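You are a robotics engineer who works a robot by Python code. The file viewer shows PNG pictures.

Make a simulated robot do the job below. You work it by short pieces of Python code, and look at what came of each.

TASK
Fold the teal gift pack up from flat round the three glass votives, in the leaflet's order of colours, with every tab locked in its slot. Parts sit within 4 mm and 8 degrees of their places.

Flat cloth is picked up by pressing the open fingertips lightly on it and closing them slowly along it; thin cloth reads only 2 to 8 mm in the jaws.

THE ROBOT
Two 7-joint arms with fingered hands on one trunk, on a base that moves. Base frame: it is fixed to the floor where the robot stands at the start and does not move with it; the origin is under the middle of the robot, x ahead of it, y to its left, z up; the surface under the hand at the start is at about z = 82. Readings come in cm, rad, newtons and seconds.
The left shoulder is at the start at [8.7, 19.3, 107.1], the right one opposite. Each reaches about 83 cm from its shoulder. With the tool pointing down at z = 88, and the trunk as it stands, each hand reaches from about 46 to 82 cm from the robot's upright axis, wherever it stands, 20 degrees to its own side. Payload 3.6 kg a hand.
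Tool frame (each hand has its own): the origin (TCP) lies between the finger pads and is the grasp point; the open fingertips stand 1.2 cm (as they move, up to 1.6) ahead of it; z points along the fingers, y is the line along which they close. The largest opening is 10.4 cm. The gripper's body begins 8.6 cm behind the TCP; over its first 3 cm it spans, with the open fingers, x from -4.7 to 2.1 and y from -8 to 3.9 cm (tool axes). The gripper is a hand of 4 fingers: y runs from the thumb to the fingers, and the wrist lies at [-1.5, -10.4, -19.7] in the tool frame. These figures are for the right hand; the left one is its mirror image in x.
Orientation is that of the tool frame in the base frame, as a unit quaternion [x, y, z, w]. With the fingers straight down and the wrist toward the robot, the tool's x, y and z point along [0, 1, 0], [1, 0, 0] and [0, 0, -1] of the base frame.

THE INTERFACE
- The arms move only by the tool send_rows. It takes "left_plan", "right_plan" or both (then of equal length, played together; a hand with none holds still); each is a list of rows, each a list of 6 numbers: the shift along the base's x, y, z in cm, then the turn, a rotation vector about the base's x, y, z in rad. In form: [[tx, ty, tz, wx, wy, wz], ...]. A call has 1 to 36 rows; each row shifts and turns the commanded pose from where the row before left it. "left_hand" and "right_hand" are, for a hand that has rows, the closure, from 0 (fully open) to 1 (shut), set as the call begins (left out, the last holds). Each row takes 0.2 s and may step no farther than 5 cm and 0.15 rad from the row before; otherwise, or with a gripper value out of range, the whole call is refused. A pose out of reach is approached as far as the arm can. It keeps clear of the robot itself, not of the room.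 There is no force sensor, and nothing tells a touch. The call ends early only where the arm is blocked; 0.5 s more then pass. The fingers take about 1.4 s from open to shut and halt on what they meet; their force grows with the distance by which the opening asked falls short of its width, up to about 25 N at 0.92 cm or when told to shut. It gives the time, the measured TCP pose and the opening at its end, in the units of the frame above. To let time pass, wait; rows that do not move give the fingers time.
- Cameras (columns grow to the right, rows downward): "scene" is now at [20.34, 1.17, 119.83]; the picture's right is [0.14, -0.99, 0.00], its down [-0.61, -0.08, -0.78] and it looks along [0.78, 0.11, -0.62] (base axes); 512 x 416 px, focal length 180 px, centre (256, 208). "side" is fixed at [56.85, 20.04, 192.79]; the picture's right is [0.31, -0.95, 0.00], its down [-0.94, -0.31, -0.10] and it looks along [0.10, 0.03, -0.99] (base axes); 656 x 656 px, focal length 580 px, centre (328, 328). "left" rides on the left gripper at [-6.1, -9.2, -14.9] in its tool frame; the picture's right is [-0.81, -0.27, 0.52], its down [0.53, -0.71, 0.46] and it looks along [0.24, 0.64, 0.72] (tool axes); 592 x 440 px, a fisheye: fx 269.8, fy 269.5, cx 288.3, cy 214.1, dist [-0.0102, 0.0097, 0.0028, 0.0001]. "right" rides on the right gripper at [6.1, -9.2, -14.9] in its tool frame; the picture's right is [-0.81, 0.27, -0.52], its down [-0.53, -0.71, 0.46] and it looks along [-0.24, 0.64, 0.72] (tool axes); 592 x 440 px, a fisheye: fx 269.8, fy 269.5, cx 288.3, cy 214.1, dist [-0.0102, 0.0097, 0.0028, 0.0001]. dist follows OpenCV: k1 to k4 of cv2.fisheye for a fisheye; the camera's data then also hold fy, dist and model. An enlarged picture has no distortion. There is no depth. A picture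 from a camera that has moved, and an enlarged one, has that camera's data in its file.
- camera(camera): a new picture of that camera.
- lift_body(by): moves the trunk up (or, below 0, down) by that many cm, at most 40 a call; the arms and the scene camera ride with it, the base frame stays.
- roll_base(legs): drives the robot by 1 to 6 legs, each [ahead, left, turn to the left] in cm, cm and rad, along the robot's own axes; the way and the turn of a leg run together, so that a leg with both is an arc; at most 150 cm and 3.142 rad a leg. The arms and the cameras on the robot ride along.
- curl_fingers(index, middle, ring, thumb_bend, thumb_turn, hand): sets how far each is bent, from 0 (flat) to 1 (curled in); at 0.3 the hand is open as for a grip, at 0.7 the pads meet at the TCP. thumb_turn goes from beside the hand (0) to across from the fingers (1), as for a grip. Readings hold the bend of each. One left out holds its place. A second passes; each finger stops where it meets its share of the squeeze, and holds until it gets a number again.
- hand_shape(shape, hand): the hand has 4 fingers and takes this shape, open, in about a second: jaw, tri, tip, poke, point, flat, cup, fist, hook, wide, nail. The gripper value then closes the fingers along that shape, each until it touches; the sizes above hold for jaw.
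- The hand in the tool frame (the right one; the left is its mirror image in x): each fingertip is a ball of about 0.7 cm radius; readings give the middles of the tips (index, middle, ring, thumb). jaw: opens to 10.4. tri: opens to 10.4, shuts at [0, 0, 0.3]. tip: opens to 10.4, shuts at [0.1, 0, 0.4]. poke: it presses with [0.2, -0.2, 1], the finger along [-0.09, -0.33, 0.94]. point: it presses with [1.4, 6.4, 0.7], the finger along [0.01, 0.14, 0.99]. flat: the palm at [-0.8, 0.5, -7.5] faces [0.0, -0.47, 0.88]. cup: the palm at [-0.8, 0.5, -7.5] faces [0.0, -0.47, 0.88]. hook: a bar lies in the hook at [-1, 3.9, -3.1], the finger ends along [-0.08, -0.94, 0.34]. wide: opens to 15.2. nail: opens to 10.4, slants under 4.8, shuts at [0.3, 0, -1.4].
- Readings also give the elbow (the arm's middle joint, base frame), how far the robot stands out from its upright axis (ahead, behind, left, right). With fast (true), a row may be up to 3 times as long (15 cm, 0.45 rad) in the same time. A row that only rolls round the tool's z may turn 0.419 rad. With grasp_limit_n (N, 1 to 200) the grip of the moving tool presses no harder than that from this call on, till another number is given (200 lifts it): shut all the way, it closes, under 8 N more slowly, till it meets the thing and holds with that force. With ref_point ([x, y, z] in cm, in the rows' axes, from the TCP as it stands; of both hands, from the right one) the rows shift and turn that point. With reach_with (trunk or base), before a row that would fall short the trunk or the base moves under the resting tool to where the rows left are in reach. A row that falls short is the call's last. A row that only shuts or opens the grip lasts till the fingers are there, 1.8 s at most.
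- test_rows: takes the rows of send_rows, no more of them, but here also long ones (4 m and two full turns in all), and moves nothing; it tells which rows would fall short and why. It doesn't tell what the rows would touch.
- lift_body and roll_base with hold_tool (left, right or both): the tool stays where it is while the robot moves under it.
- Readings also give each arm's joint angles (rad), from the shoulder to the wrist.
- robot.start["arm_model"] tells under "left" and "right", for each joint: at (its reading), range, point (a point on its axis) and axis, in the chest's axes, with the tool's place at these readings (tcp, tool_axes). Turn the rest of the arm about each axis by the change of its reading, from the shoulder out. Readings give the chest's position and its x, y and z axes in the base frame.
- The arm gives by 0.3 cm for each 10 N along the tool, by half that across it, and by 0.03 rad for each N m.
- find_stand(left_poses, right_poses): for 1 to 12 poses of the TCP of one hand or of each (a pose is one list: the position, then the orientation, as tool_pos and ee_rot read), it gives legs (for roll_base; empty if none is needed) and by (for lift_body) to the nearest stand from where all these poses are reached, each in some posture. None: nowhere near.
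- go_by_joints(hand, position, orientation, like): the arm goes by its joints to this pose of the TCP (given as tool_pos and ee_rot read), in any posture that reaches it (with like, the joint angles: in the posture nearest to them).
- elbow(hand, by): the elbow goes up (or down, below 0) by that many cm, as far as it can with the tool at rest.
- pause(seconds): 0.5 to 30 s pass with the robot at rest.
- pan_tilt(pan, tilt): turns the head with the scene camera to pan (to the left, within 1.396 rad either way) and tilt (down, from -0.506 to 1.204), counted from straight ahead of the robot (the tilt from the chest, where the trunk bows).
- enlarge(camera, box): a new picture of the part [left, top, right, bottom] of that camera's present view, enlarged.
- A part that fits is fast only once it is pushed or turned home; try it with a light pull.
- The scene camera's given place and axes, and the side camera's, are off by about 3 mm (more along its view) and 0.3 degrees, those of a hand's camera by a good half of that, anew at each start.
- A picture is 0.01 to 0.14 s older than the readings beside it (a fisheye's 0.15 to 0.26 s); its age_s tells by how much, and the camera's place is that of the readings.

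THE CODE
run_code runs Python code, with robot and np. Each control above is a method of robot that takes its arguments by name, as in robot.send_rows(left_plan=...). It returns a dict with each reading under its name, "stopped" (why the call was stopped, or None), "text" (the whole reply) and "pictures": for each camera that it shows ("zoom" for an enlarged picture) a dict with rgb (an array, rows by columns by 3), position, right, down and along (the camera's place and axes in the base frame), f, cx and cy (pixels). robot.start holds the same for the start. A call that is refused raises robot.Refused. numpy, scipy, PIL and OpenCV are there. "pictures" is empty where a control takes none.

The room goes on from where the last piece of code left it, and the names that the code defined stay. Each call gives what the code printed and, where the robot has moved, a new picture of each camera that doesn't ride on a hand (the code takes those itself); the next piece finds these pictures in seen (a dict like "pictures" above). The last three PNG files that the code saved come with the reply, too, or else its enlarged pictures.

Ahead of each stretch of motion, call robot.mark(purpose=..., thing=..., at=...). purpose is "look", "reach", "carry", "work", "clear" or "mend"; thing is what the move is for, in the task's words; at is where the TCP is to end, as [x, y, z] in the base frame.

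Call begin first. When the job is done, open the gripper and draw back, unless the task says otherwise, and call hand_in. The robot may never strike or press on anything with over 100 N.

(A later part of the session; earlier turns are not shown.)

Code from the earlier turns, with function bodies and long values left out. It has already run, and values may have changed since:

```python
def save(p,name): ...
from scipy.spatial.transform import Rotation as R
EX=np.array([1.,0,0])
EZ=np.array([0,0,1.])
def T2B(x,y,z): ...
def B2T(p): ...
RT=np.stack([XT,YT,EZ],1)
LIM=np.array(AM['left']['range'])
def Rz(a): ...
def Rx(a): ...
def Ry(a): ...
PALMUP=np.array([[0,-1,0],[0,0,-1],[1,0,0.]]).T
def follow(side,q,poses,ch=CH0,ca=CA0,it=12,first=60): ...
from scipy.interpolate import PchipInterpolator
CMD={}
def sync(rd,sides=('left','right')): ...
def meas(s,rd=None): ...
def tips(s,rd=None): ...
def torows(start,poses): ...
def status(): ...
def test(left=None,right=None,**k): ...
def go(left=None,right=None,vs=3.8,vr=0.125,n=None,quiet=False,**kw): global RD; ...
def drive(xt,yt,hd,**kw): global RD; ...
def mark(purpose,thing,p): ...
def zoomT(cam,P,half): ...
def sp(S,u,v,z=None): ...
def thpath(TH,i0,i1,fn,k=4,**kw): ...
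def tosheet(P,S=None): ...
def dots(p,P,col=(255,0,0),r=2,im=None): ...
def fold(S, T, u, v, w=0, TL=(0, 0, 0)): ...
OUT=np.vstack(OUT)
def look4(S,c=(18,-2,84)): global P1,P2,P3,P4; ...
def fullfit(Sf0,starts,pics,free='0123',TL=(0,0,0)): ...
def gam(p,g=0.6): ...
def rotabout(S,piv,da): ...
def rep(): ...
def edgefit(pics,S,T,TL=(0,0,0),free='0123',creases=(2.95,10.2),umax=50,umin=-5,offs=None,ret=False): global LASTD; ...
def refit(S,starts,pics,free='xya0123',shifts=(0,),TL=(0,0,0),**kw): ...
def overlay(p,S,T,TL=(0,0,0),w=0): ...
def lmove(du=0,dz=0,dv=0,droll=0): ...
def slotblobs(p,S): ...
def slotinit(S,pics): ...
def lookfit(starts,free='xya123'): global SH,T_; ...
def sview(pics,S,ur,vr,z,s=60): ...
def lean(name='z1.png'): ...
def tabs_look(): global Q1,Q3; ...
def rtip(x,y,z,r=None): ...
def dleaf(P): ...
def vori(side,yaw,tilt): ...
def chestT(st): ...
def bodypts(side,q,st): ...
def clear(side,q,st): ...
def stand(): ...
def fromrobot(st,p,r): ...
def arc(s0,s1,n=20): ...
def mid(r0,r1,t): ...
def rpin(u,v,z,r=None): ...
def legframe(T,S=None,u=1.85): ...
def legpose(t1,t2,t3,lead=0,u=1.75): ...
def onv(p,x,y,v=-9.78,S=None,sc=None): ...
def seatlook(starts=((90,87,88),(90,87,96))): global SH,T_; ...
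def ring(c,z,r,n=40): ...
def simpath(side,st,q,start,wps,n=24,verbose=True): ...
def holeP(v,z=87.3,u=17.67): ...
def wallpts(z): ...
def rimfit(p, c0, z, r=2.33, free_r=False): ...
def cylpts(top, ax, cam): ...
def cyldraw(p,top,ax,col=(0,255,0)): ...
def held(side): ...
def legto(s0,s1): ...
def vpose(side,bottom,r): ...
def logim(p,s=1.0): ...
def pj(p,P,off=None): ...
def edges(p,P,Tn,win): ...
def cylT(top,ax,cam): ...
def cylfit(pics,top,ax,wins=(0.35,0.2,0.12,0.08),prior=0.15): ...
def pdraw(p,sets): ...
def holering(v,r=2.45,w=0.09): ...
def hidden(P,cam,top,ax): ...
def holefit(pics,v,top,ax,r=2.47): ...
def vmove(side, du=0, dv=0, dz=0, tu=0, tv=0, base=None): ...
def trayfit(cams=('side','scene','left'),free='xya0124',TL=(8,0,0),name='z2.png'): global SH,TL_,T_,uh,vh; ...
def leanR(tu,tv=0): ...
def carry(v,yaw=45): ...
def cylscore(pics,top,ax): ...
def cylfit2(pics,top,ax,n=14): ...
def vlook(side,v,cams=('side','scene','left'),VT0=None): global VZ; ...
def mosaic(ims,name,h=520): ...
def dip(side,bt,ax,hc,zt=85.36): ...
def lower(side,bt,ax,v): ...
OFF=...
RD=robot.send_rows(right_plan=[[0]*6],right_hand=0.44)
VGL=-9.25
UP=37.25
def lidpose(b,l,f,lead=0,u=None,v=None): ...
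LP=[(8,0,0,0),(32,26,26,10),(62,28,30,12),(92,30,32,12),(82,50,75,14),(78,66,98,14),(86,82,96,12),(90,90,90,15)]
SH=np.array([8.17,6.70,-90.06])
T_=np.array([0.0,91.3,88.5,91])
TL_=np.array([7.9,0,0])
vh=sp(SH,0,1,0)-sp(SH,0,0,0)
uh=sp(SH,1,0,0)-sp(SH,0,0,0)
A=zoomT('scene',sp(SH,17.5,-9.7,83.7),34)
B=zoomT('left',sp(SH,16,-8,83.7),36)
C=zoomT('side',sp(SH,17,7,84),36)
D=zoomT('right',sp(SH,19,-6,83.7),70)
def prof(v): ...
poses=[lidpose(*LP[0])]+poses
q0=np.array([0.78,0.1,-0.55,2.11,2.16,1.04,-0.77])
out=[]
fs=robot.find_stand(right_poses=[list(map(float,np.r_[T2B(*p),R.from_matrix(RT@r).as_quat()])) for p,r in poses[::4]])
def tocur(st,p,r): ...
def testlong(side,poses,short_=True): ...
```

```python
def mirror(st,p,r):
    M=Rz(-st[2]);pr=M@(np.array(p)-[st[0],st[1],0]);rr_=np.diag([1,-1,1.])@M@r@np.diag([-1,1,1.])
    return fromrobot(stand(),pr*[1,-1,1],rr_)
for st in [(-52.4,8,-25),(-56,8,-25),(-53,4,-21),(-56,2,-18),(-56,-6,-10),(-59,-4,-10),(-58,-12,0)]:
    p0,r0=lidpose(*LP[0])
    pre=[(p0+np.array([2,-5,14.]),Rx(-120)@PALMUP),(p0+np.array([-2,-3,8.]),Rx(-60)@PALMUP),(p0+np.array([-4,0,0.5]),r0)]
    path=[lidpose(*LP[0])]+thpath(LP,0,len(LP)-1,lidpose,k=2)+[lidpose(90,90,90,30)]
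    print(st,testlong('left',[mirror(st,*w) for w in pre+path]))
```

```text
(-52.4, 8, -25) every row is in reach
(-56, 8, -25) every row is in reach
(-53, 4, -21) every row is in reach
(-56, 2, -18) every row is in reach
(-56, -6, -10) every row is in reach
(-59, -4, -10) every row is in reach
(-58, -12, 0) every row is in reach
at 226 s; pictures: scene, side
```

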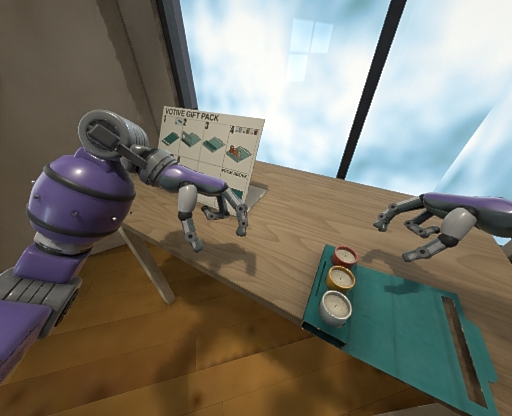

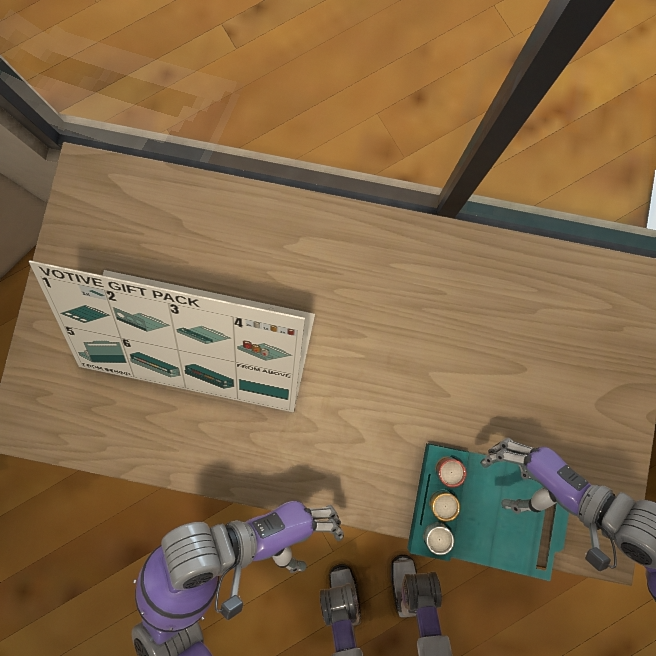

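```python
pf,rf=lidpose(*LP[0])
mark('reach','lid flap of the teal gift pack',pf)
drive(-54,4,-21);sync(RD);status()
st=stand();ch,ca=chestT(st)
tgt=(pf+np.array([-6,-1,9.]),Rx(-25)@PALMUP)
qs=np.array(RD['right_joint angles'])
for seed in ([0.78,0.1,-0.55,2.11,2.16,1.04,-0.77],[0.7,0.2,-0.6,2.0,1.2,0.8,0.]):
    q1=follow('right',np.array(seed),[tgt],ch,ca)[0];print(q1[0],q1[1],q1[2],q1[3])
q1=q1[0]
for t in np.linspace(0,1,11):
    P,rad=bodypts('right',qs+(q1-qs)*t,st);low=P[:,2]-rad;m=P[:,0]+rad>-2
    print(round(t,1),P[-1].round(0),'lowest over table',low[m].min().round(1) if m.any() else None)
print(tgt[0])
```

```text
base [-53.81   4.14] -21.898790011940655 None
left pos [-12.51  -1.15  97.05] dev [0. 0. 0.] rotdev [0. 0. 0.] w 6.02 q [ 1.38  0.66 -0.28  1.97  1.83 -1.72  0.34]
right pos [-18.74 -31.89  95.41] dev [0. 0. 0.] rotdev [0. 0. 0.] w 5.73 q [ 2.03  1.5  -1.32  2.11 -1.21  0.83 -2.62]
[ 0.9  -0.4   0.14  2.38  2.86  1.64 -0.95] 2.8913694644571715 0.12665287401141573 [-38.   -10.2   80.32]
[ 0.9  -0.4   0.14  2.38  2.86  1.64 -0.95] 2.891369464227694 0.12665287400736375 [-38.   -10.2   80.32]
0.0 [-19. -32.  96.] lowest over table None
0.1 [-21. -19. 101.] lowest over table None
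0.2 [-26. -12. 110.] lowest over table None
0.3 [-31. -11. 119.] lowest over table None
0.4 [-34. -16. 127.] lowest over table None
0.5 [-33. -26. 130.] lowest over table None
0.6 [-29. -36. 128.] lowest over table None
0.7 [-22. -43. 120.] lowest over table None
0.8 [-16. -44. 110.] lowest over table None
0.9 [-11. -41. 100.] lowest over table None
1.0 [ -9. -34.  92.] lowest over table None
[ -7.12 -31.39  93.3 ]
at 228 s; pictures: scene, side
```

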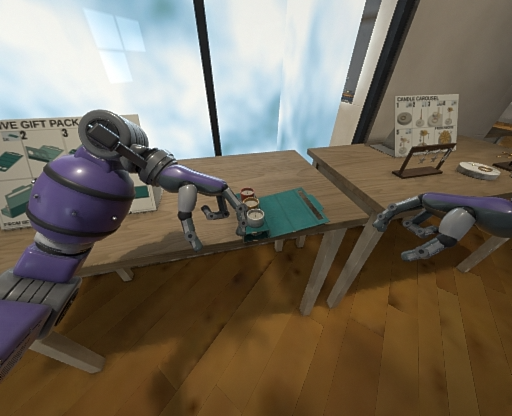

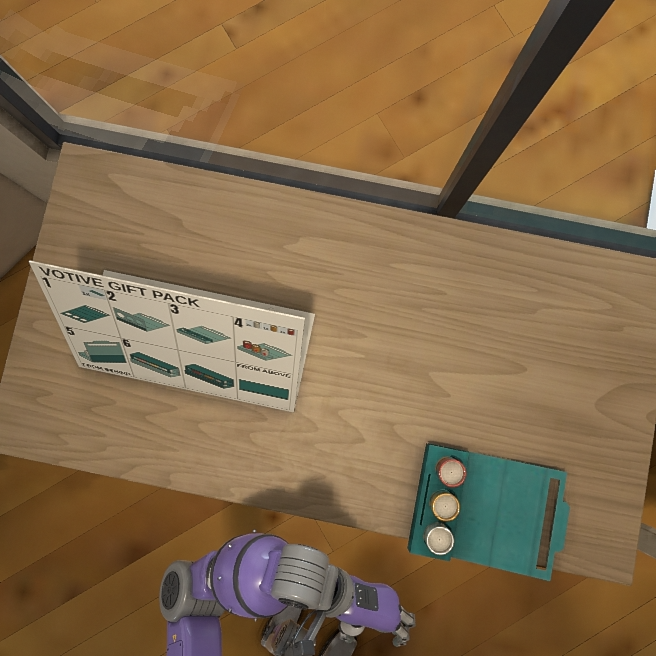

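```python
for roll,pos in [(70,(-9,-31,94)),(100,(-8,-32,95)),(140,(-8,-33,96)),(180,(-8,-33,97))]:
    tgt=(np.array(pos,float),Rx(-roll)@PALMUP)
    for seed in ([0.54,0.0,-0.49,1.94,0.42,0.29,-0.45],[0.8,0.4,-0.6,2.0,1.5,-0.5,-0.5],[1.0,0.5,-0.8,2.0,-0.8,0.5,0.5]):
        o=follow('right',np.array(seed),[tgt],ch,ca)[0];q1=o[0]
        tr=np.array([bodypts('right',qs+(q1-qs)*t,st)[0][-1] for t in np.linspace(0,1,21)])
        a,b=tr[0],tr[-1];s_=np.clip((tr-a)@(b-a)/((b-a)@(b-a)),0,1);dev=np.linalg.norm(tr-a-np.outer(s_,b-a),axis=1).max()
        print(roll,q1.round(2),round(o[1],2),'dev',round(dev),'x',tr[:,0].max().round(),'y',tr[:,1].max().round(),'z',tr[:,2].min().round(),tr[:,2].max().round())
print([l for l in RD['text'].split('\n') if 'allow' in l])
```

```text
70 [ 0.62 -0.03 -0.22  2.42 -0.5  -1.15  2.15] 0.0 dev 25 x -5.0 y -15.0 z 94.0 114.0
70 [ 0.62 -0.03 -0.22  2.42 -0.5  -1.15  2.15] 0.0 dev 25 x -5.0 y -15.0 z 94.0 114.0
70 [ 0.62 -0.03 -0.22  2.42 -0.5  -1.15  2.15] 0.0 dev 25 x -5.0 y -15.0 z 94.0 114.0
100 [ 0.56  0.03 -0.2   2.3  -0.73 -0.72  2.  ] 0.0 dev 23 x -4.0 y -14.0 z 95.0 111.0
100 [ 0.56  0.03 -0.2   2.3  -0.73 -0.72  2.  ] 0.0 dev 23 x -4.0 y -14.0 z 95.0 111.0
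100 [ 0.56  0.03 -0.2   2.3  -0.73 -0.72  2.  ] 0.0 dev 23 x -4.0 y -14.0 z 95.0 111.0
140 [ 0.53 -0.07  0.06  2.15  0.77 -0.03 -0.02] 0.0 dev 27 x -6.0 y -13.0 z 96.0 117.0
140 [ 0.57  0.37 -0.23  2.15  1.73  0.45 -0.75] 0.0 dev 24 x -7.0 y -15.0 z 96.0 115.0
140 [ 0.53 -0.05  0.04  2.15  0.09 -0.02  0.67] 0.0 dev 26 x -5.0 y -13.0 z 96.0 114.0
180 [ 0.62  0.59 -0.2   2.02  0.68  0.36 -0.09] 0.0 dev 18 x -7.0 y -18.0 z 96.0 109.0
180 [ 0.64 -0.04  0.26  2.02  1.98 -0.58 -1.67] 0.0 dev 28 x -1.0 y -17.0 z 96.0 122.0
180 [ 0.59  0.38 -0.04  2.02 -0.08  0.29  0.58] 0.0 dev 19 x -6.0 y -17.0 z 96.0 108.0
[]
at 228 s; pictures: none, as the robot has not moved
```

```python
RD=robot.hand_shape(shape='poke',hand='left');print(RD['left_fingertips'],RD['left_bend'])
tl=np.array(RD['left_fingertips'][0])
rp=vori('left',-5,42);fd=rp@np.array([0.09,-0.33,0.94]);print('finger dir',fd)
def lpin(u,v,z): return (sp(SH,u,v,z)-rp@tl,rp)
W=[lpin(10.5,-4,92.5),lpin(12.6,1.0,88.0)+(2.0,)]
res=simpath('left',st,np.array(RD['left_joint angles']),CMD['left'],W+[lpin(13.05,1,85.6)])
if test(left=W+[lpin(13.05,1,85.6)]):
    mark('reach','front wall of the teal gift pack: steady it while the lid is folded',lpin(13.05,1,86)[0])
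    go(left=W)
    A=zoomT('side',sp(SH,10,0,88),75);B=zoomT('scene',sp(SH,12,0,89),50);C=zoomT('left',sp(SH,13,0,86),130)
    mosaic([gam(A),gam(B),gam(C)],'z1.png',620);print(tosheet(tips('left')))
```

```text
[[-0.11, 0.35, 0.43], [0.96, -0.31, -4.13], [2.52, -0.7, -5.21], [-1.13, 0.03, -3.63]] [0.7, 0.89, 0.93, 1.0, 0.94]
finger dir [-0.38 -0.53 -0.76]
rows 14 err 0.0 0.0 clear [26.5 26.5 26.4 26.5 26.2 25.2 23.8 22.6 21.5 20.3 19.2 18.8] end 18.5 8 marg 0.37 q [ 1.42  0.9  -0.84  1.88  0.84 -0.92  1.4 ] elbow [-14.  34.  94.]
test 16 rows: every row is in reach
t 233.4 rows 15
left pos [ 8.96 -5.47 88.08] dev [ 0.12  0.03 -0.17] rotdev [ 0.15 -0.05 -0.34] w 0.0 q [ 1.21  0.62 -0.36  1.89  0.78 -1.23  1.1 ]
right pos [-18.73 -31.84  95.5 ] dev [0.02 0.05 0.09] rotdev [0. 0. 0.] w 5.73 q [ 2.03  1.5  -1.32  2.11 -1.21  0.83 -2.62]
[[12.5   0.98 88.02]
 [ 8.31  0.77 90.95]
 [ 6.56  0.66 90.53]
 [ 9.88  0.67 91.51]]
at 233 s; pictures: scene, side, z1.png
```

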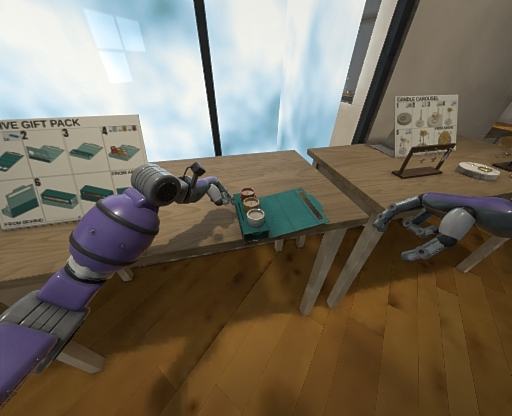

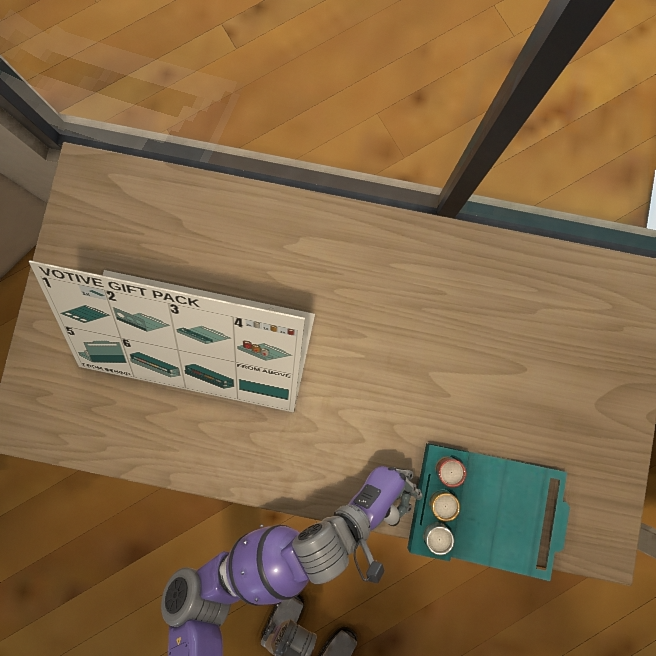

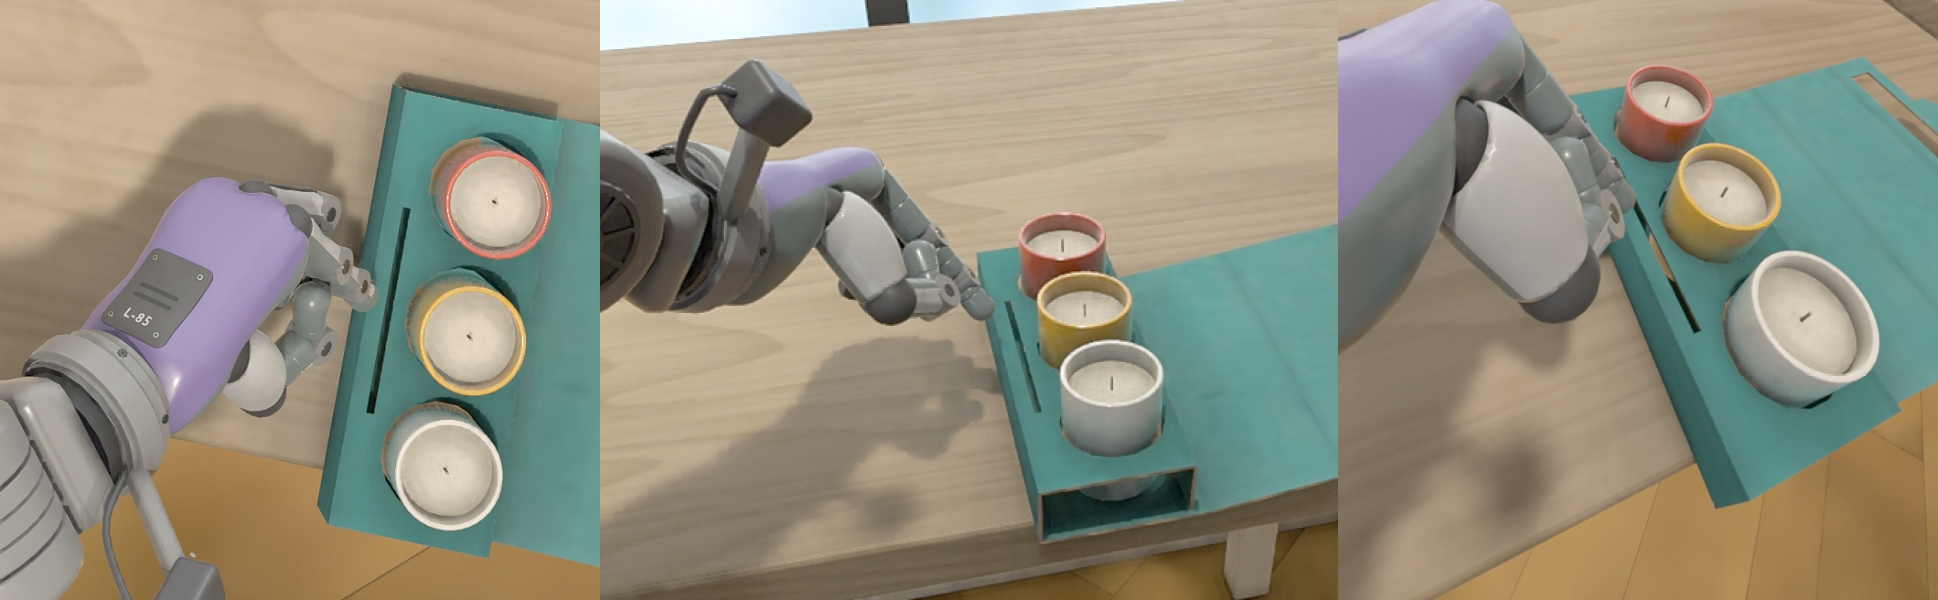

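```python
tgt=(np.array([-8.5,-33,96.]),Rx(-165)@PALMUP)
mark('reach','lid flap of the teal gift pack',pf)
try:
    RD=robot.go_by_joints(hand='right',position=[float(a) for a in T2B(*tgt[0])],orientation=[float(a) for a in R.from_matrix(RT@tgt[1]).as_quat()],like=[0.6,0.45,-0.2,2.05,0.5,0.3,0.1])
    print(RD['stopped'],RD['t']);CMD['right']=tgt;status()
    pre=[(pf+np.array([-6,-2.5,7.]),Rx(-90)@PALMUP),(pf+np.array([-5,-0.5,1.5]),Rx(-30)@PALMUP),(pf+np.array([-3.5,0,0]),rf)]
    path=[lidpose(*LP[0])]+thpath(LP,0,len(LP)-1,lidpose,k=2)+[lidpose(90,90,90,30)]
    print(testlong('right',pre+path,False))
except robot.Refused as e: print('refused',e)
```

```text
refused it found no way there; nothing moved
at 233 s; pictures: scene, side
```

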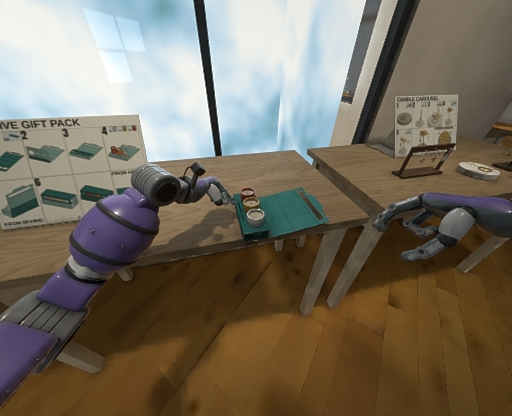

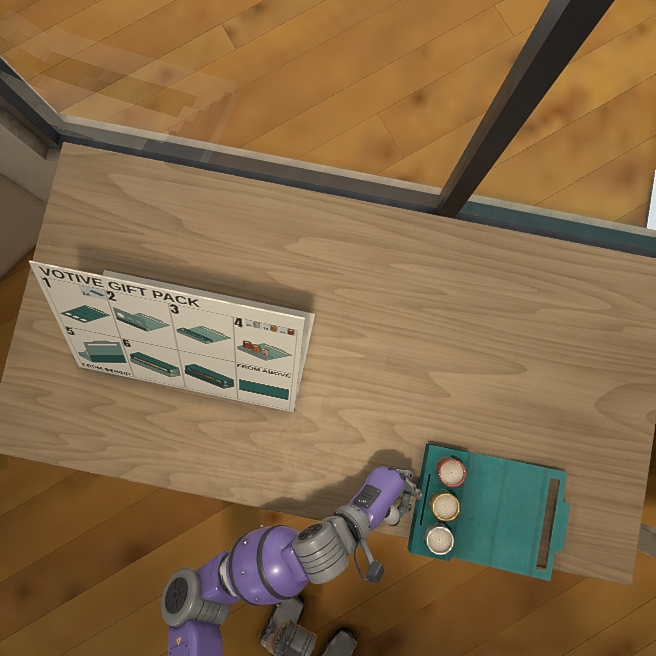

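```python
p0,r0=CMD['right'];z0=r0[:,2];axs=np.cross(z0,EX);sw=axs/np.linalg.norm(axs)*np.arccos(z0@EX)
rs=R.from_rotvec(sw).as_matrix()@r0;m=rs@PALMUP.T;rho=(-np.degrees(np.arctan2(m[2,1],m[1,1])))%360+360;print('rho',rho,np.degrees(np.linalg.norm(sw)))
def unwind(ts,pm,end,n=16,zm=0):
    out=[]
    for t in np.linspace(0,1,n+1)[1:]:
        s=min(1,t/ts);s=s*s*(3-2*s)
        r=R.from_rotvec(sw*s).as_matrix()@r0@Rz((rho-8)*t)
        P=PchipInterpolator([0,0.35,0.7,1],np.array([p0,pm[0],pm[1],end]))(t);out.append((P,r))
    return out
path=[lidpose(*LP[0])]+thpath(LP,0,len(LP)-1,lidpose,k=2)+[lidpose(90,90,90,30)]
end=pf+np.array([-4.5,0,0.2])
for ts in (0.25,0.5,0.8):
    for pm in ([(-10,-33,95),(-7,-32,92)],[(-8,-30,93),(-7,-31,90)]):
        print(ts,pm,testlong('right',unwind(ts,pm,end)+path))
```

```text
rho 494.0082431319196 84.66674366828668
0.25 [(-10, -33, 95), (-7, -32, 92)] right hand would fall short: row 3, 4, 15, 16, 17, 18 (row 3: joint 4 at its end (1 is at the shoulder); short by 1.1 cm and 0.541 rad; another posture of the arm reaches the last pose; with reach_with the robot looks for a place 
0.25 [(-8, -30, 93), (-7, -31, 90)] right hand would fall short: row 15, 16, 17, 18 (row 15: joint 5 at its end (1 is at the shoulder); short by 0.2 cm and 0.105 rad; another posture of the arm reaches the last pose; with reach_with the robot looks for a place from 
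0.5 [(-10, -33, 95), (-7, -32, 92)] every row is in reach
0.5 [(-8, -30, 93), (-7, -31, 90)] right hand would fall short: row 15, 16, 17, 18 (row 15: joint 5 at its end (1 is at the shoulder); short by 0.3 cm and 0.105 rad; another posture of the arm reaches the last pose; with reach_with the robot looks for a place from 
0.8 [(-10, -33, 95), (-7, -32, 92)] right hand would fall short: row 15, 16, 17, 18 (row 15: joint 5 at its end (1 is at the shoulder); short by 0.4 cm and 0.122 rad; another posture of the arm reaches the last pose; with reach_with the robot looks for a place from 
0.8 [(-8, -30, 93), (-7, -31, 90)] right hand would fall short: row 15, 16, 17, 18 (row 15: joint 5 at its end (1 is at the shoulder); short by 0.3 cm and 0.105 rad; another posture of the arm reaches the last pose; with reach_with the robot looks for a place from
at 233 s; pictures: scene, side
```

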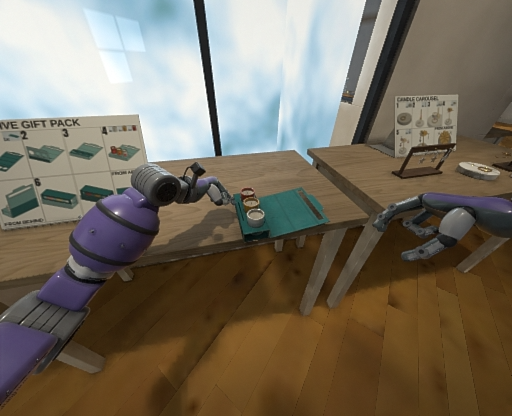

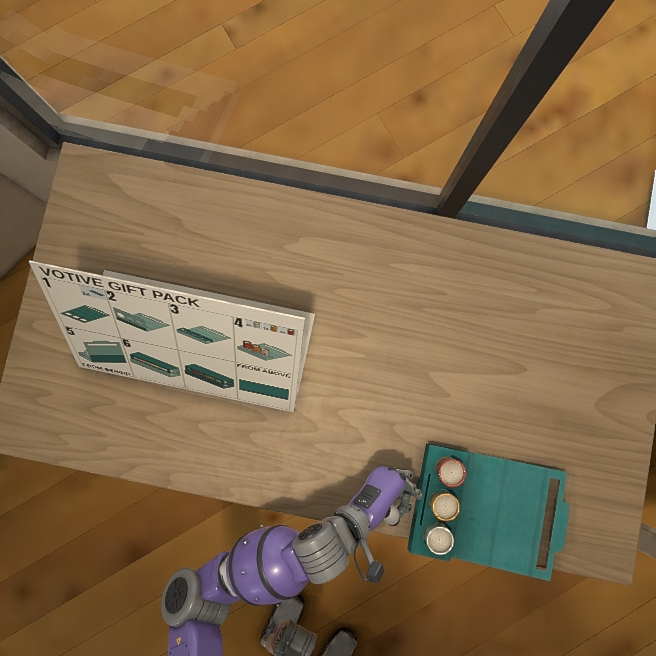

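```python
UW=unwind(0.5,[(-10,-33,95),(-7,-32,92)],end,n=30)
t_=testlong('right',UW+[lidpose(*LP[i]) for i in (0,1,2,3,5,7)]);print(t_)
if 'every row' in t_:
    rows=torows(CMD['right'],UW[:20]);print(max(np.linalg.norm(a[3:]) for a in rows),max(np.linalg.norm(a[:3]) for a in rows))
    RD=robot.send_rows(right_plan=rows,right_hand=0.78,fast=True,grasp_limit_n=200);CMD['right']=UW[19];print(RD['stopped'],RD['t']);status()
    print(testlong('right',UW[20:]+path))
```

```text
every row is in reach
0.31870508549493104 1.1095839597825665
None 237.9
left pos [ 8.94 -5.36 88.17] dev [ 0.1   0.14 -0.08] rotdev [ 0.07 -0.12 -0.31] w 0.0 q [ 1.21  0.62 -0.36  1.89  0.77 -1.23  1.1 ]
right pos [ -7.24 -32.1   92.46] dev [-0.04  0.03  0.04] rotdev [0.13 0.16 0.44] w 2.22 q [ 0.7   0.72 -0.51  1.93  1.14  0.67 -0.38]
right hand would fall short: row 8, 9, 10, 11, 12 (row 8: joint 5 at its end (1 is at the shoulder); short by 0.2 cm and 0.07 rad; another posture of the arm reaches the last pose; with reach_with the robot looks for a place from
at 238 s; pictures: scene, side
```

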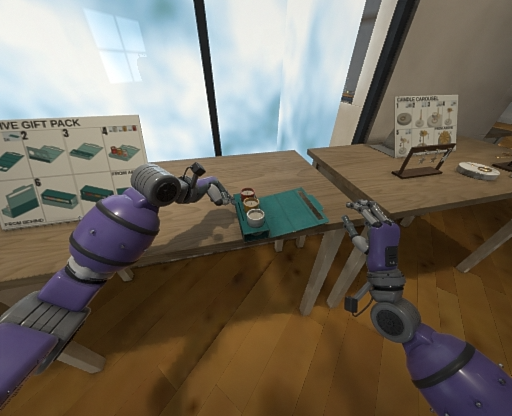

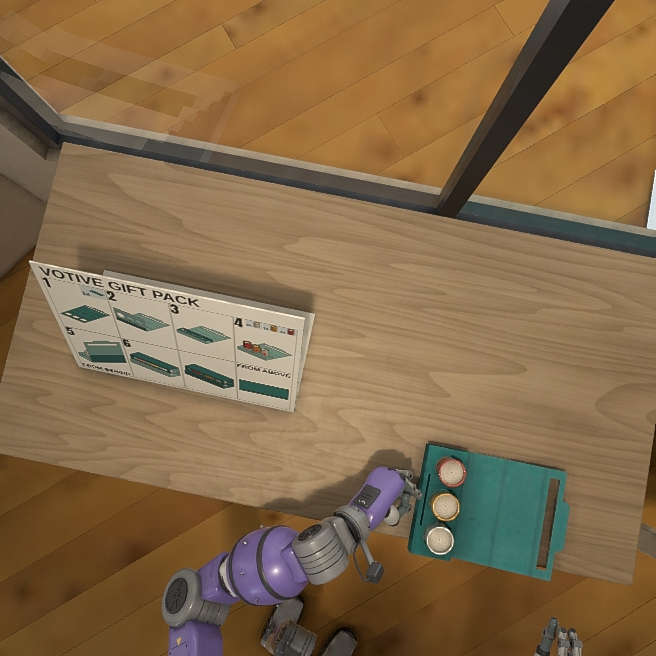

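```python
pc_,rc_=CMD['right']
def rest(pm,yaw,pitch,n=12):
    out=[]
    for t in np.linspace(0,1,n+1)[1:]:
        b=np.sin(np.pi*t)**2 if True else 0
        b=np.sin(np.pi*min(1,t*1.0))
        r=Rz(yaw*b)@Ry(pitch*b)@Rz((SH[2]+90))@Rx(-(170+(8-170)*t))@PALMUP
        P=PchipInterpolator([0,0.4,1],np.array([pc_,pm,end]))(t);out.append((P,r))
    return out
for pm in [(-6.5,-31,85),(-7,-27,88),(-7,-36,88)]:
    for yaw,pitch in [(0,0),(-20,0),(0,20),(0,-20),(20,0)]:
        print(pm,yaw,pitch,testlong('right',rest(pm,yaw,pitch)+path)[:150])
```

```text
(-6.5, -31, 85) 0 0 right hand would fall short: row 10, 11, 12, 13, 14 (row 10: joint 5 at its end (1 is at the shoulder); short by 0.1 cm and 0.14 rad; another posture 
(-6.5, -31, 85) -20 0 right hand would fall short: row 11, 12, 13, 14 (row 11: joint 5 at its end (1 is at the shoulder); short by 0.0 cm and 0.105 rad; another posture of 
(-6.5, -31, 85) 0 20 right hand would fall short: row 11, 12, 13, 14 (row 11: the arm would meet the robot's body; short by 0.1 cm and 0.227 rad; another posture of the ar
(-6.5, -31, 85) 0 -20 right hand would fall short: row 11, 12, 13, 14 (row 11: joint 5 at its end (1 is at the shoulder); short by 0.2 cm and 0.227 rad; another posture of 
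(-6.5, -31, 85) 20 0 every row is in reach
(-7, -27, 88) 0 0 right hand would fall short: row 11, 12, 13, 14 (row 11: joint 5 at its end (1 is at the shoulder); short by 1.2 cm and 0.279 rad; another posture of 
(-7, -27, 88) -20 0 right hand would fall short: row 11, 12, 13, 14 (row 11: joint 5 at its end (1 is at the shoulder); short by 0.3 cm and 0.07 rad; another posture of t
(-7, -27, 88) 0 20 right hand would fall short: row 11, 12, 13, 14 (row 11: the arm would meet the robot's body; short by 0.7 cm and 0.157 rad; another posture of the ar
(-7, -27, 88) 0 -20 right hand would fall short: row 11, 12, 13, 14 (row 11: joint 5 at its end (1 is at the shoulder); short by 0.9 cm and 0.209 rad; another posture of 
(-7, -27, 88) 20 0 every row is in reach
(-7, -36, 88) 0 0 every row is in reach
(-7, -36, 88) -20 0 right hand would fall short: row 11, 12, 13, 14 (row 11: joint 5 at its end (1 is at the shoulder); short by 0.8 cm and 0.157 rad; another posture of 
(-7, -36, 88) 0 20 every row is in reach
(-7, -36, 88) 0 -20 every row is in reach
(-7, -36, 88) 20 0 every row is in reach
at 238 s; pictures: scene, side
```

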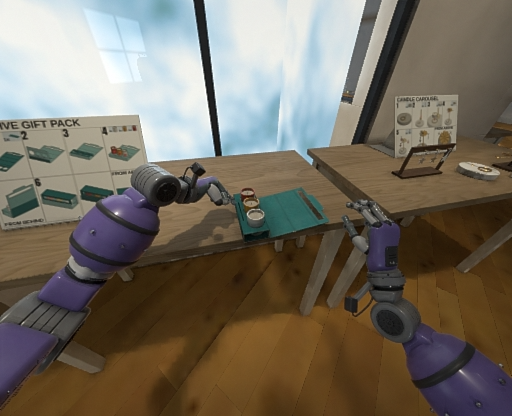

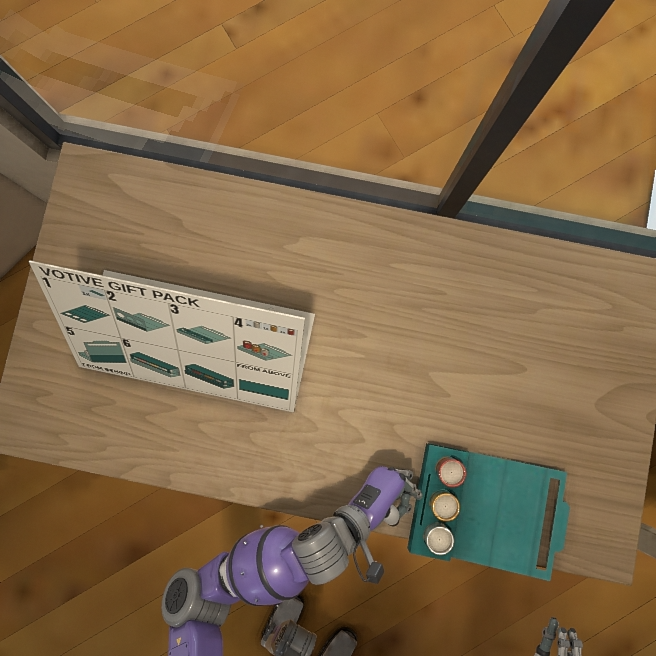

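```python
RS=rest((-7,-35.5,88),15,0,n=21)
LW=[lpin(12.5+0.6*min(1,1.5*t),1,88.1-1.6*t) for t in np.linspace(0,1,22)[1:]]
t_=testlong('right',RS+path);print(t_)
rows=torows(CMD['right'],RS);print(max(np.linalg.norm(a[3:]) for a in rows))
if 'every row' in t_ and max(np.linalg.norm(a[3:]) for a in rows)<0.15:
    RD=robot.send_rows(right_plan=rows,left_plan=torows(CMD['left'],LW));CMD['right']=RS[-1];CMD['left']=LW[-1];print(RD['stopped'],RD['t']);status()
    print(testlong('right',path))
    A=zoomT('side',sp(SH,27,-3,84),110);B=zoomT('scene',sp(SH,27,-4,84),60);C=zoomT('right',sp(SH,35,-8,84),130);D=zoomT('left',sp(SH,14,0,85.5),60)
    mosaic([overlay(p,SH,T_,TL_) for p in (A,B)],'z1.png',700)
    mosaic([dots(C,tips('right'),im=overlay(C,SH,T_,TL_),col=(0,255,0)),dots(D,tips('left')[:1],im=overlay(D,SH,T_,TL_),col=(0,255,0))],'z2.png',700)
    print(tosheet(tips('right')),tosheet(tips('left'))[0])
```

```text
Traceback (most recent call last):
  File "code149", line 4, in <module>
    t_=testlong('right',RS+path);print(t_)
  File "code140", line 5, in testlong
    rows=torows(CMD[side],poses);r=robot.test_rows(**{side+'_plan':rows});t=r['text']
                                   ~~~~~~~~~~~~~~~^^^^^^^^^^^^^^^^^^^^^^^
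Refused: the rows must be a list of 1 to 36 entries
at 238 s; pictures: none, as the robot has not moved
```

```python
t_=testlong('right',RS+path[::2]);print(t_)
rows=torows(CMD['right'],RS);print(max(np.linalg.norm(a[3:]) for a in rows))
if 'every row' in t_ and max(np.linalg.norm(a[3:]) for a in rows)<0.15:
    RD=robot.send_rows(right_plan=rows,left_plan=torows(CMD['left'],LW));CMD['right']=RS[-1];CMD['left']=LW[-1];print(RD['stopped'],RD['t']);status()
    print(testlong('right',path))
    A=zoomT('side',sp(SH,27,-3,84),110);B=zoomT('scene',sp(SH,27,-4,84),60);C=zoomT('right',sp(SH,35,-8,84),130);D=zoomT('left',sp(SH,14,0,85.5),60)
    mosaic([overlay(p,SH,T_,TL_) for p in (A,B)],'z1.png',700)
    mosaic([dots(C,tips('right'),im=overlay(C,SH,T_,TL_),col=(0,255,0)),dots(D,tips('left')[:1],im=overlay(D,SH,T_,TL_),col=(0,255,0))],'z2.png',700)
    print(tosheet(tips('right')),tosheet(tips('left'))[0])
```

```text
every row is in reach
0.14017146658108862
None 244.3
left pos [ 8.8  -6.   86.85] dev [-0.04  0.    0.1 ] rotdev [ 0.07 -0.12 -0.31] w 0.0 q [ 1.19  0.61 -0.37  1.88  0.75 -1.21  1.1 ]
right pos [ -5.55 -30.31  84.5 ] dev [0.06 0.07 0.  ] rotdev [ 0.09  0.24 -0.01] w 2.22 q [ 0.74  0.01 -0.01  2.22  0.22 -1.45  2.79]
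every row is in reach
[[ 38.21 -13.28  82.8 ]
 [ 36.43 -13.27  82.63]
 [ 34.45 -19.33  84.77]
 [ 36.77 -13.32  86.47]] [13.02  0.81 86.79]
at 244 s; pictures: scene, side, z1.png, z2.png
```

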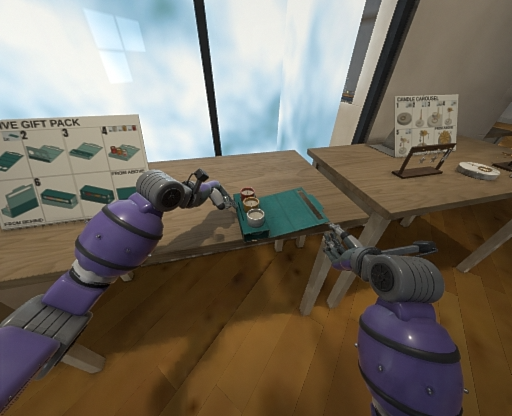

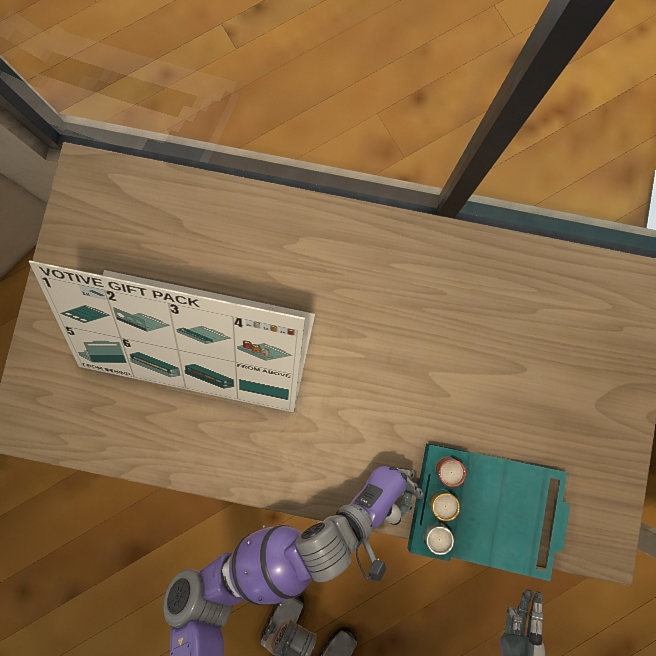

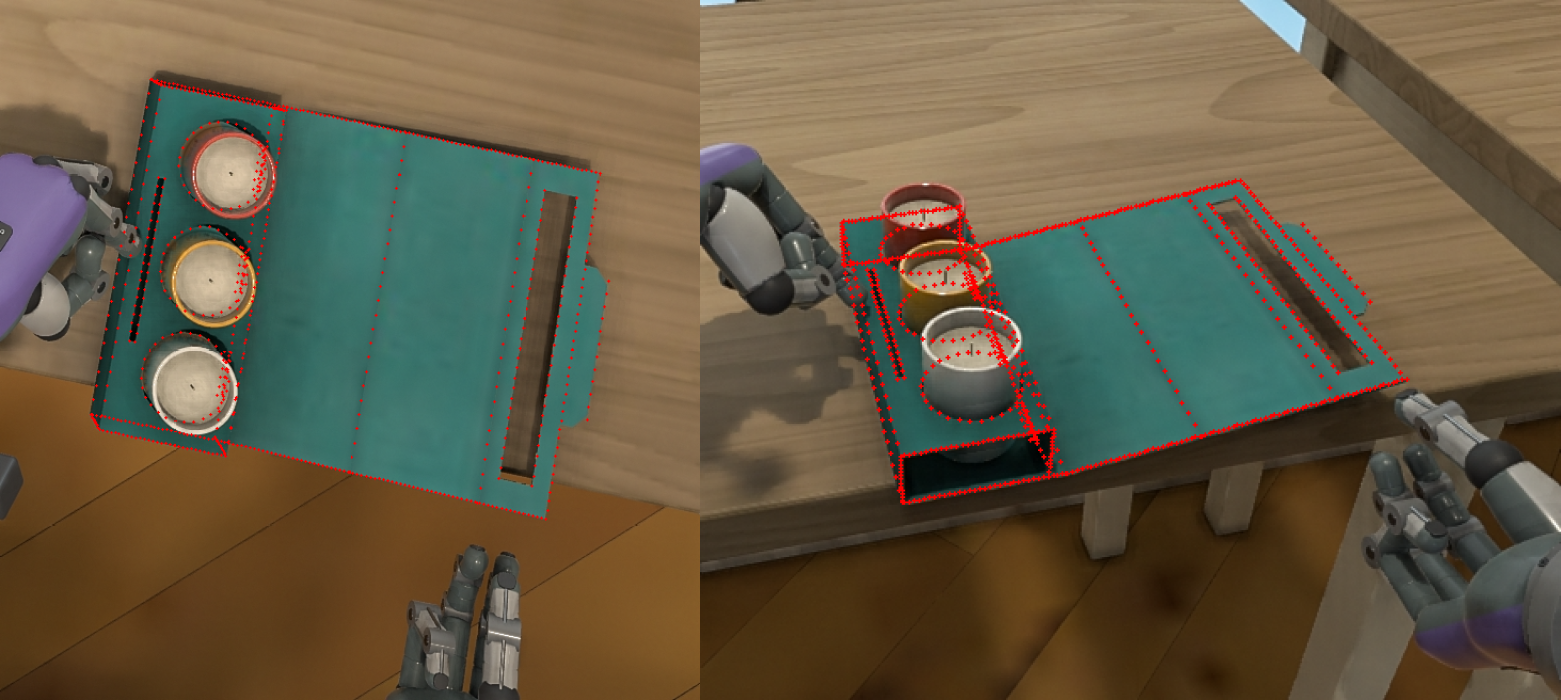

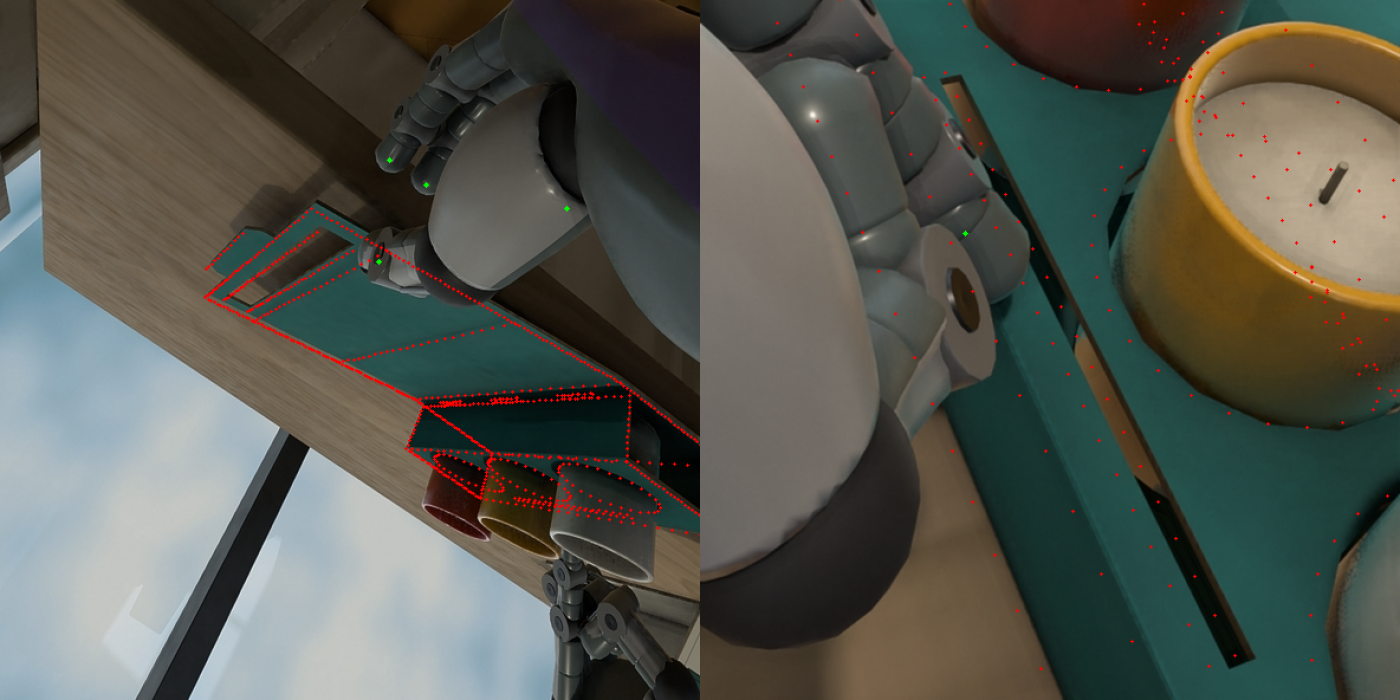

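```python
S_,Tq,TL_=refit(SH,[list(T_)],[A,B,C],free='456',TL=(7.2,0,0));print([p['_off'] for p in (A,B,C)])
print('flap',tosheet(fold(SH,T_,[UP],[VGL],0,TL_)))
E1=zoomT('side',sp(SH,13.3,1,86),18);E2=zoomT('scene',sp(SH,13.3,1,86),14)
E1['_off']=A['_off'];E2['_off']=B['_off']
def ballpts(c,p,r=0.7):
    d=c-B2T(p['position']);d/=np.linalg.norm(d);e1=np.cross(d,EX);e1/=np.linalg.norm(e1);e2=np.cross(d,e1);t=np.linspace(0,6.28,30);return c+r*(np.outer(np.cos(t),e1)+np.outer(np.sin(t),e2))
vv=np.linspace(-5,5,60)
mosaic([pdraw(p,[(ballpts(tips('left')[0],p),(0,255,0))]+[(fold(SH,T_,0*vv+u,vv,-0.09),(255,0,0)) for u in (10.19,9.45,9.09)]) for p in (E1,E2)],'z1.png',700)
```

```text
[  8.17   6.7  -90.06] [ 0.  91.3 88.5 91. ] 270.8 [ 7.51  0.72 -1.85] 0.726
[array([-0., -0., -0.]), array([ 0.12, -0.  , -0.02]), array([0.02, 0.07, 0.26])]
flap [[37.11 -9.25 84.22]]
at 244 s; pictures: z1.png
```

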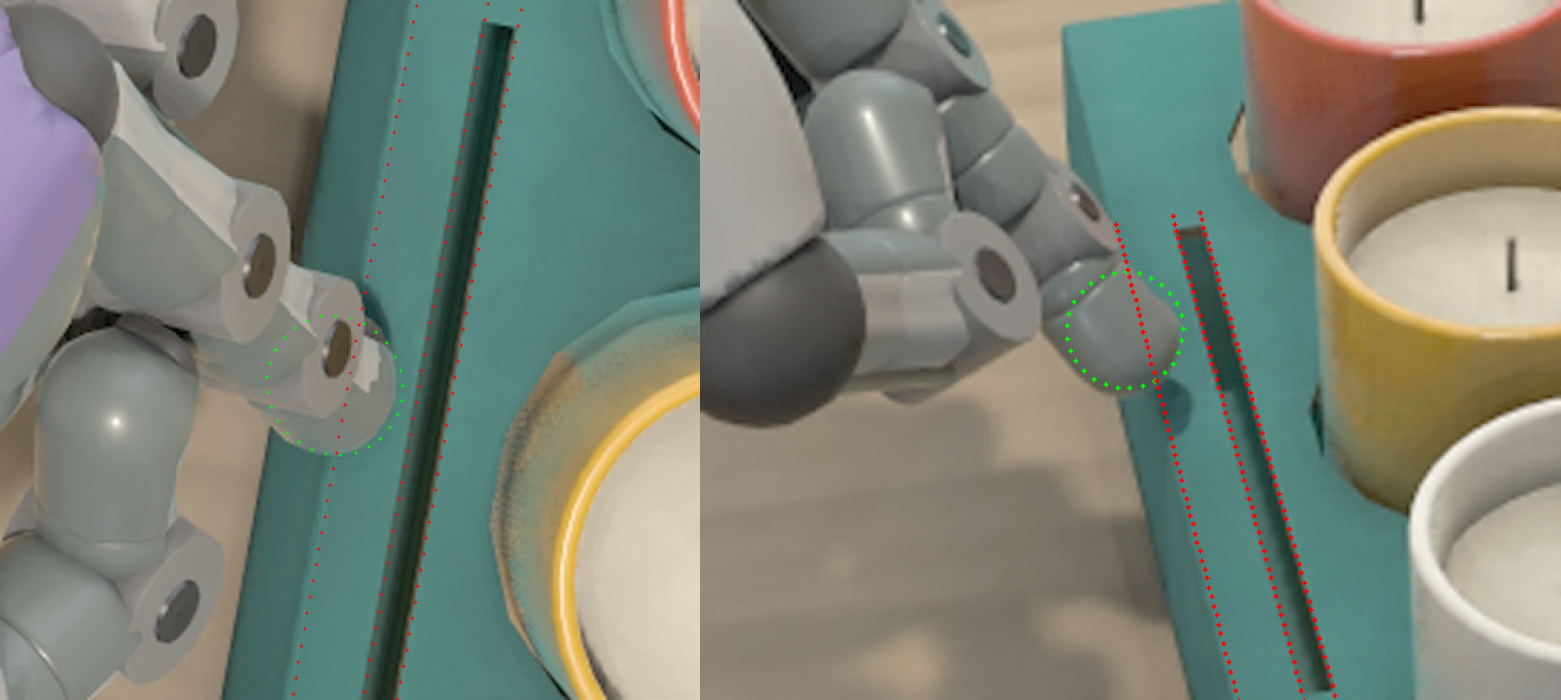

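```python
w=lidpose(7.5,0.7,-1.8,1);w=(w[0]+EZ*0.03,w[1])
mark('reach','lid flap of the teal gift pack: pinch its side frame',w[0])
go(left=[lpin(13.28,1,85.85)+(0.3,),lpin(13.2,1,85.4)+(0.2,)],right=[(w[0]-vh*2.0,w[1],1.3),w+(0.9,)],right_hand=0.86)
print(tosheet(tips('right')),tosheet(tips('left'))[0])
RD=robot.send_rows(right_plan=[[0]*6],right_hand=1.0);status()
print(tosheet(tips('right')),tosheet(tips('left'))[0])
def lidlook(starts,free='xya456',c=(22,-3,89),cams=('side','scene','right','left')):
    global SH,TL_,LZ,vh,uh
    half=dict(side=105,scene=62,right=150,left=150)
    LZ=[zoomT(k,sp(SH,*c) if k!='right' else (meas('right')[0]*0.5+sp(SH,20,-5,85)*0.5),half[k]) for k in cams]
    res=[]
    for TL0 in starts:
        S_,Tq,TLq,q=edgefit(LZ,SH,list(T_),TL0,free=free);res.append((q,S_,Tq,TLq,LASTD))
    res.sort(key=lambda a:-a[0])
    for r_ in res[:3]: print('  ',r_[1],r_[2],r_[3],round(r_[0],3))
    for p,d in zip(LZ,res[0][4]): p['_off']=d
    S_,Tq,TLq=res[0][1:4]
    ims=[dots(dict(p,rgb=gam(p,0.7)),fold(S_,Tq,OUT[:,0],OUT[:,1],0,TLq)[OUT[:,0]>13]-RT.T@p['_off'],r=1) for p in LZ]
    mosaic(ims[:2],'z1.png',700);mosaic(ims[2:],'z2.png',700)
    return S_,Tq,TLq
S_,Tq,TLq=lidlook([(7.5,0,0)],c=(26,-3,85))
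```

```text
t 246.0 rows 6
left pos [ 9.   -5.88 85.91] dev [0.17 0.22 0.26] rotdev [-0.23 -0.5  -0.24] w 0.0 q [ 1.17  0.6  -0.37  1.87  0.74 -1.18  1.09]
right pos [ -1.32 -30.44  84.31] dev [-0.2  -0.04  0.06] rotdev [-0.07 -0.    0.24] w 1.34 q [ 0.85 -0.02 -0.04  2.06  0.18 -1.39  2.8 ]
[[ 38.14  -9.08  83.06]
 [ 36.44  -9.1   82.79]
 [ 34.6  -14.96  84.66]
 [ 36.96  -9.24  85.83]] [12.88  0.67 85.83]
left pos [ 8.99 -5.85 85.94] dev [0.15 0.25 0.29] rotdev [-0.23 -0.5  -0.24] w 0.0 q [ 1.17  0.6  -0.37  1.87  0.74 -1.18  1.09]
right pos [ -1.2  -30.4   84.25] dev [-0.08 -0.01  0.  ] rotdev [-0.07 -0.    0.24] w 0.0 q [ 0.85 -0.02 -0.04  2.05  0.18 -1.39  2.8 ]
[[ 37.92  -8.97  83.82]
 [ 36.51  -9.    83.57]
 [ 34.59 -15.13  84.61]
 [ 37.09  -9.07  84.83]] [12.98  0.8  85.9 ]
   [  8.2    6.69 -90.17] [ 0.  91.3 88.5 91. ] [ 8.56  0.05 -1.07] 0.638
at 247 s; pictures: scene, side, z1.png, z2.png
```

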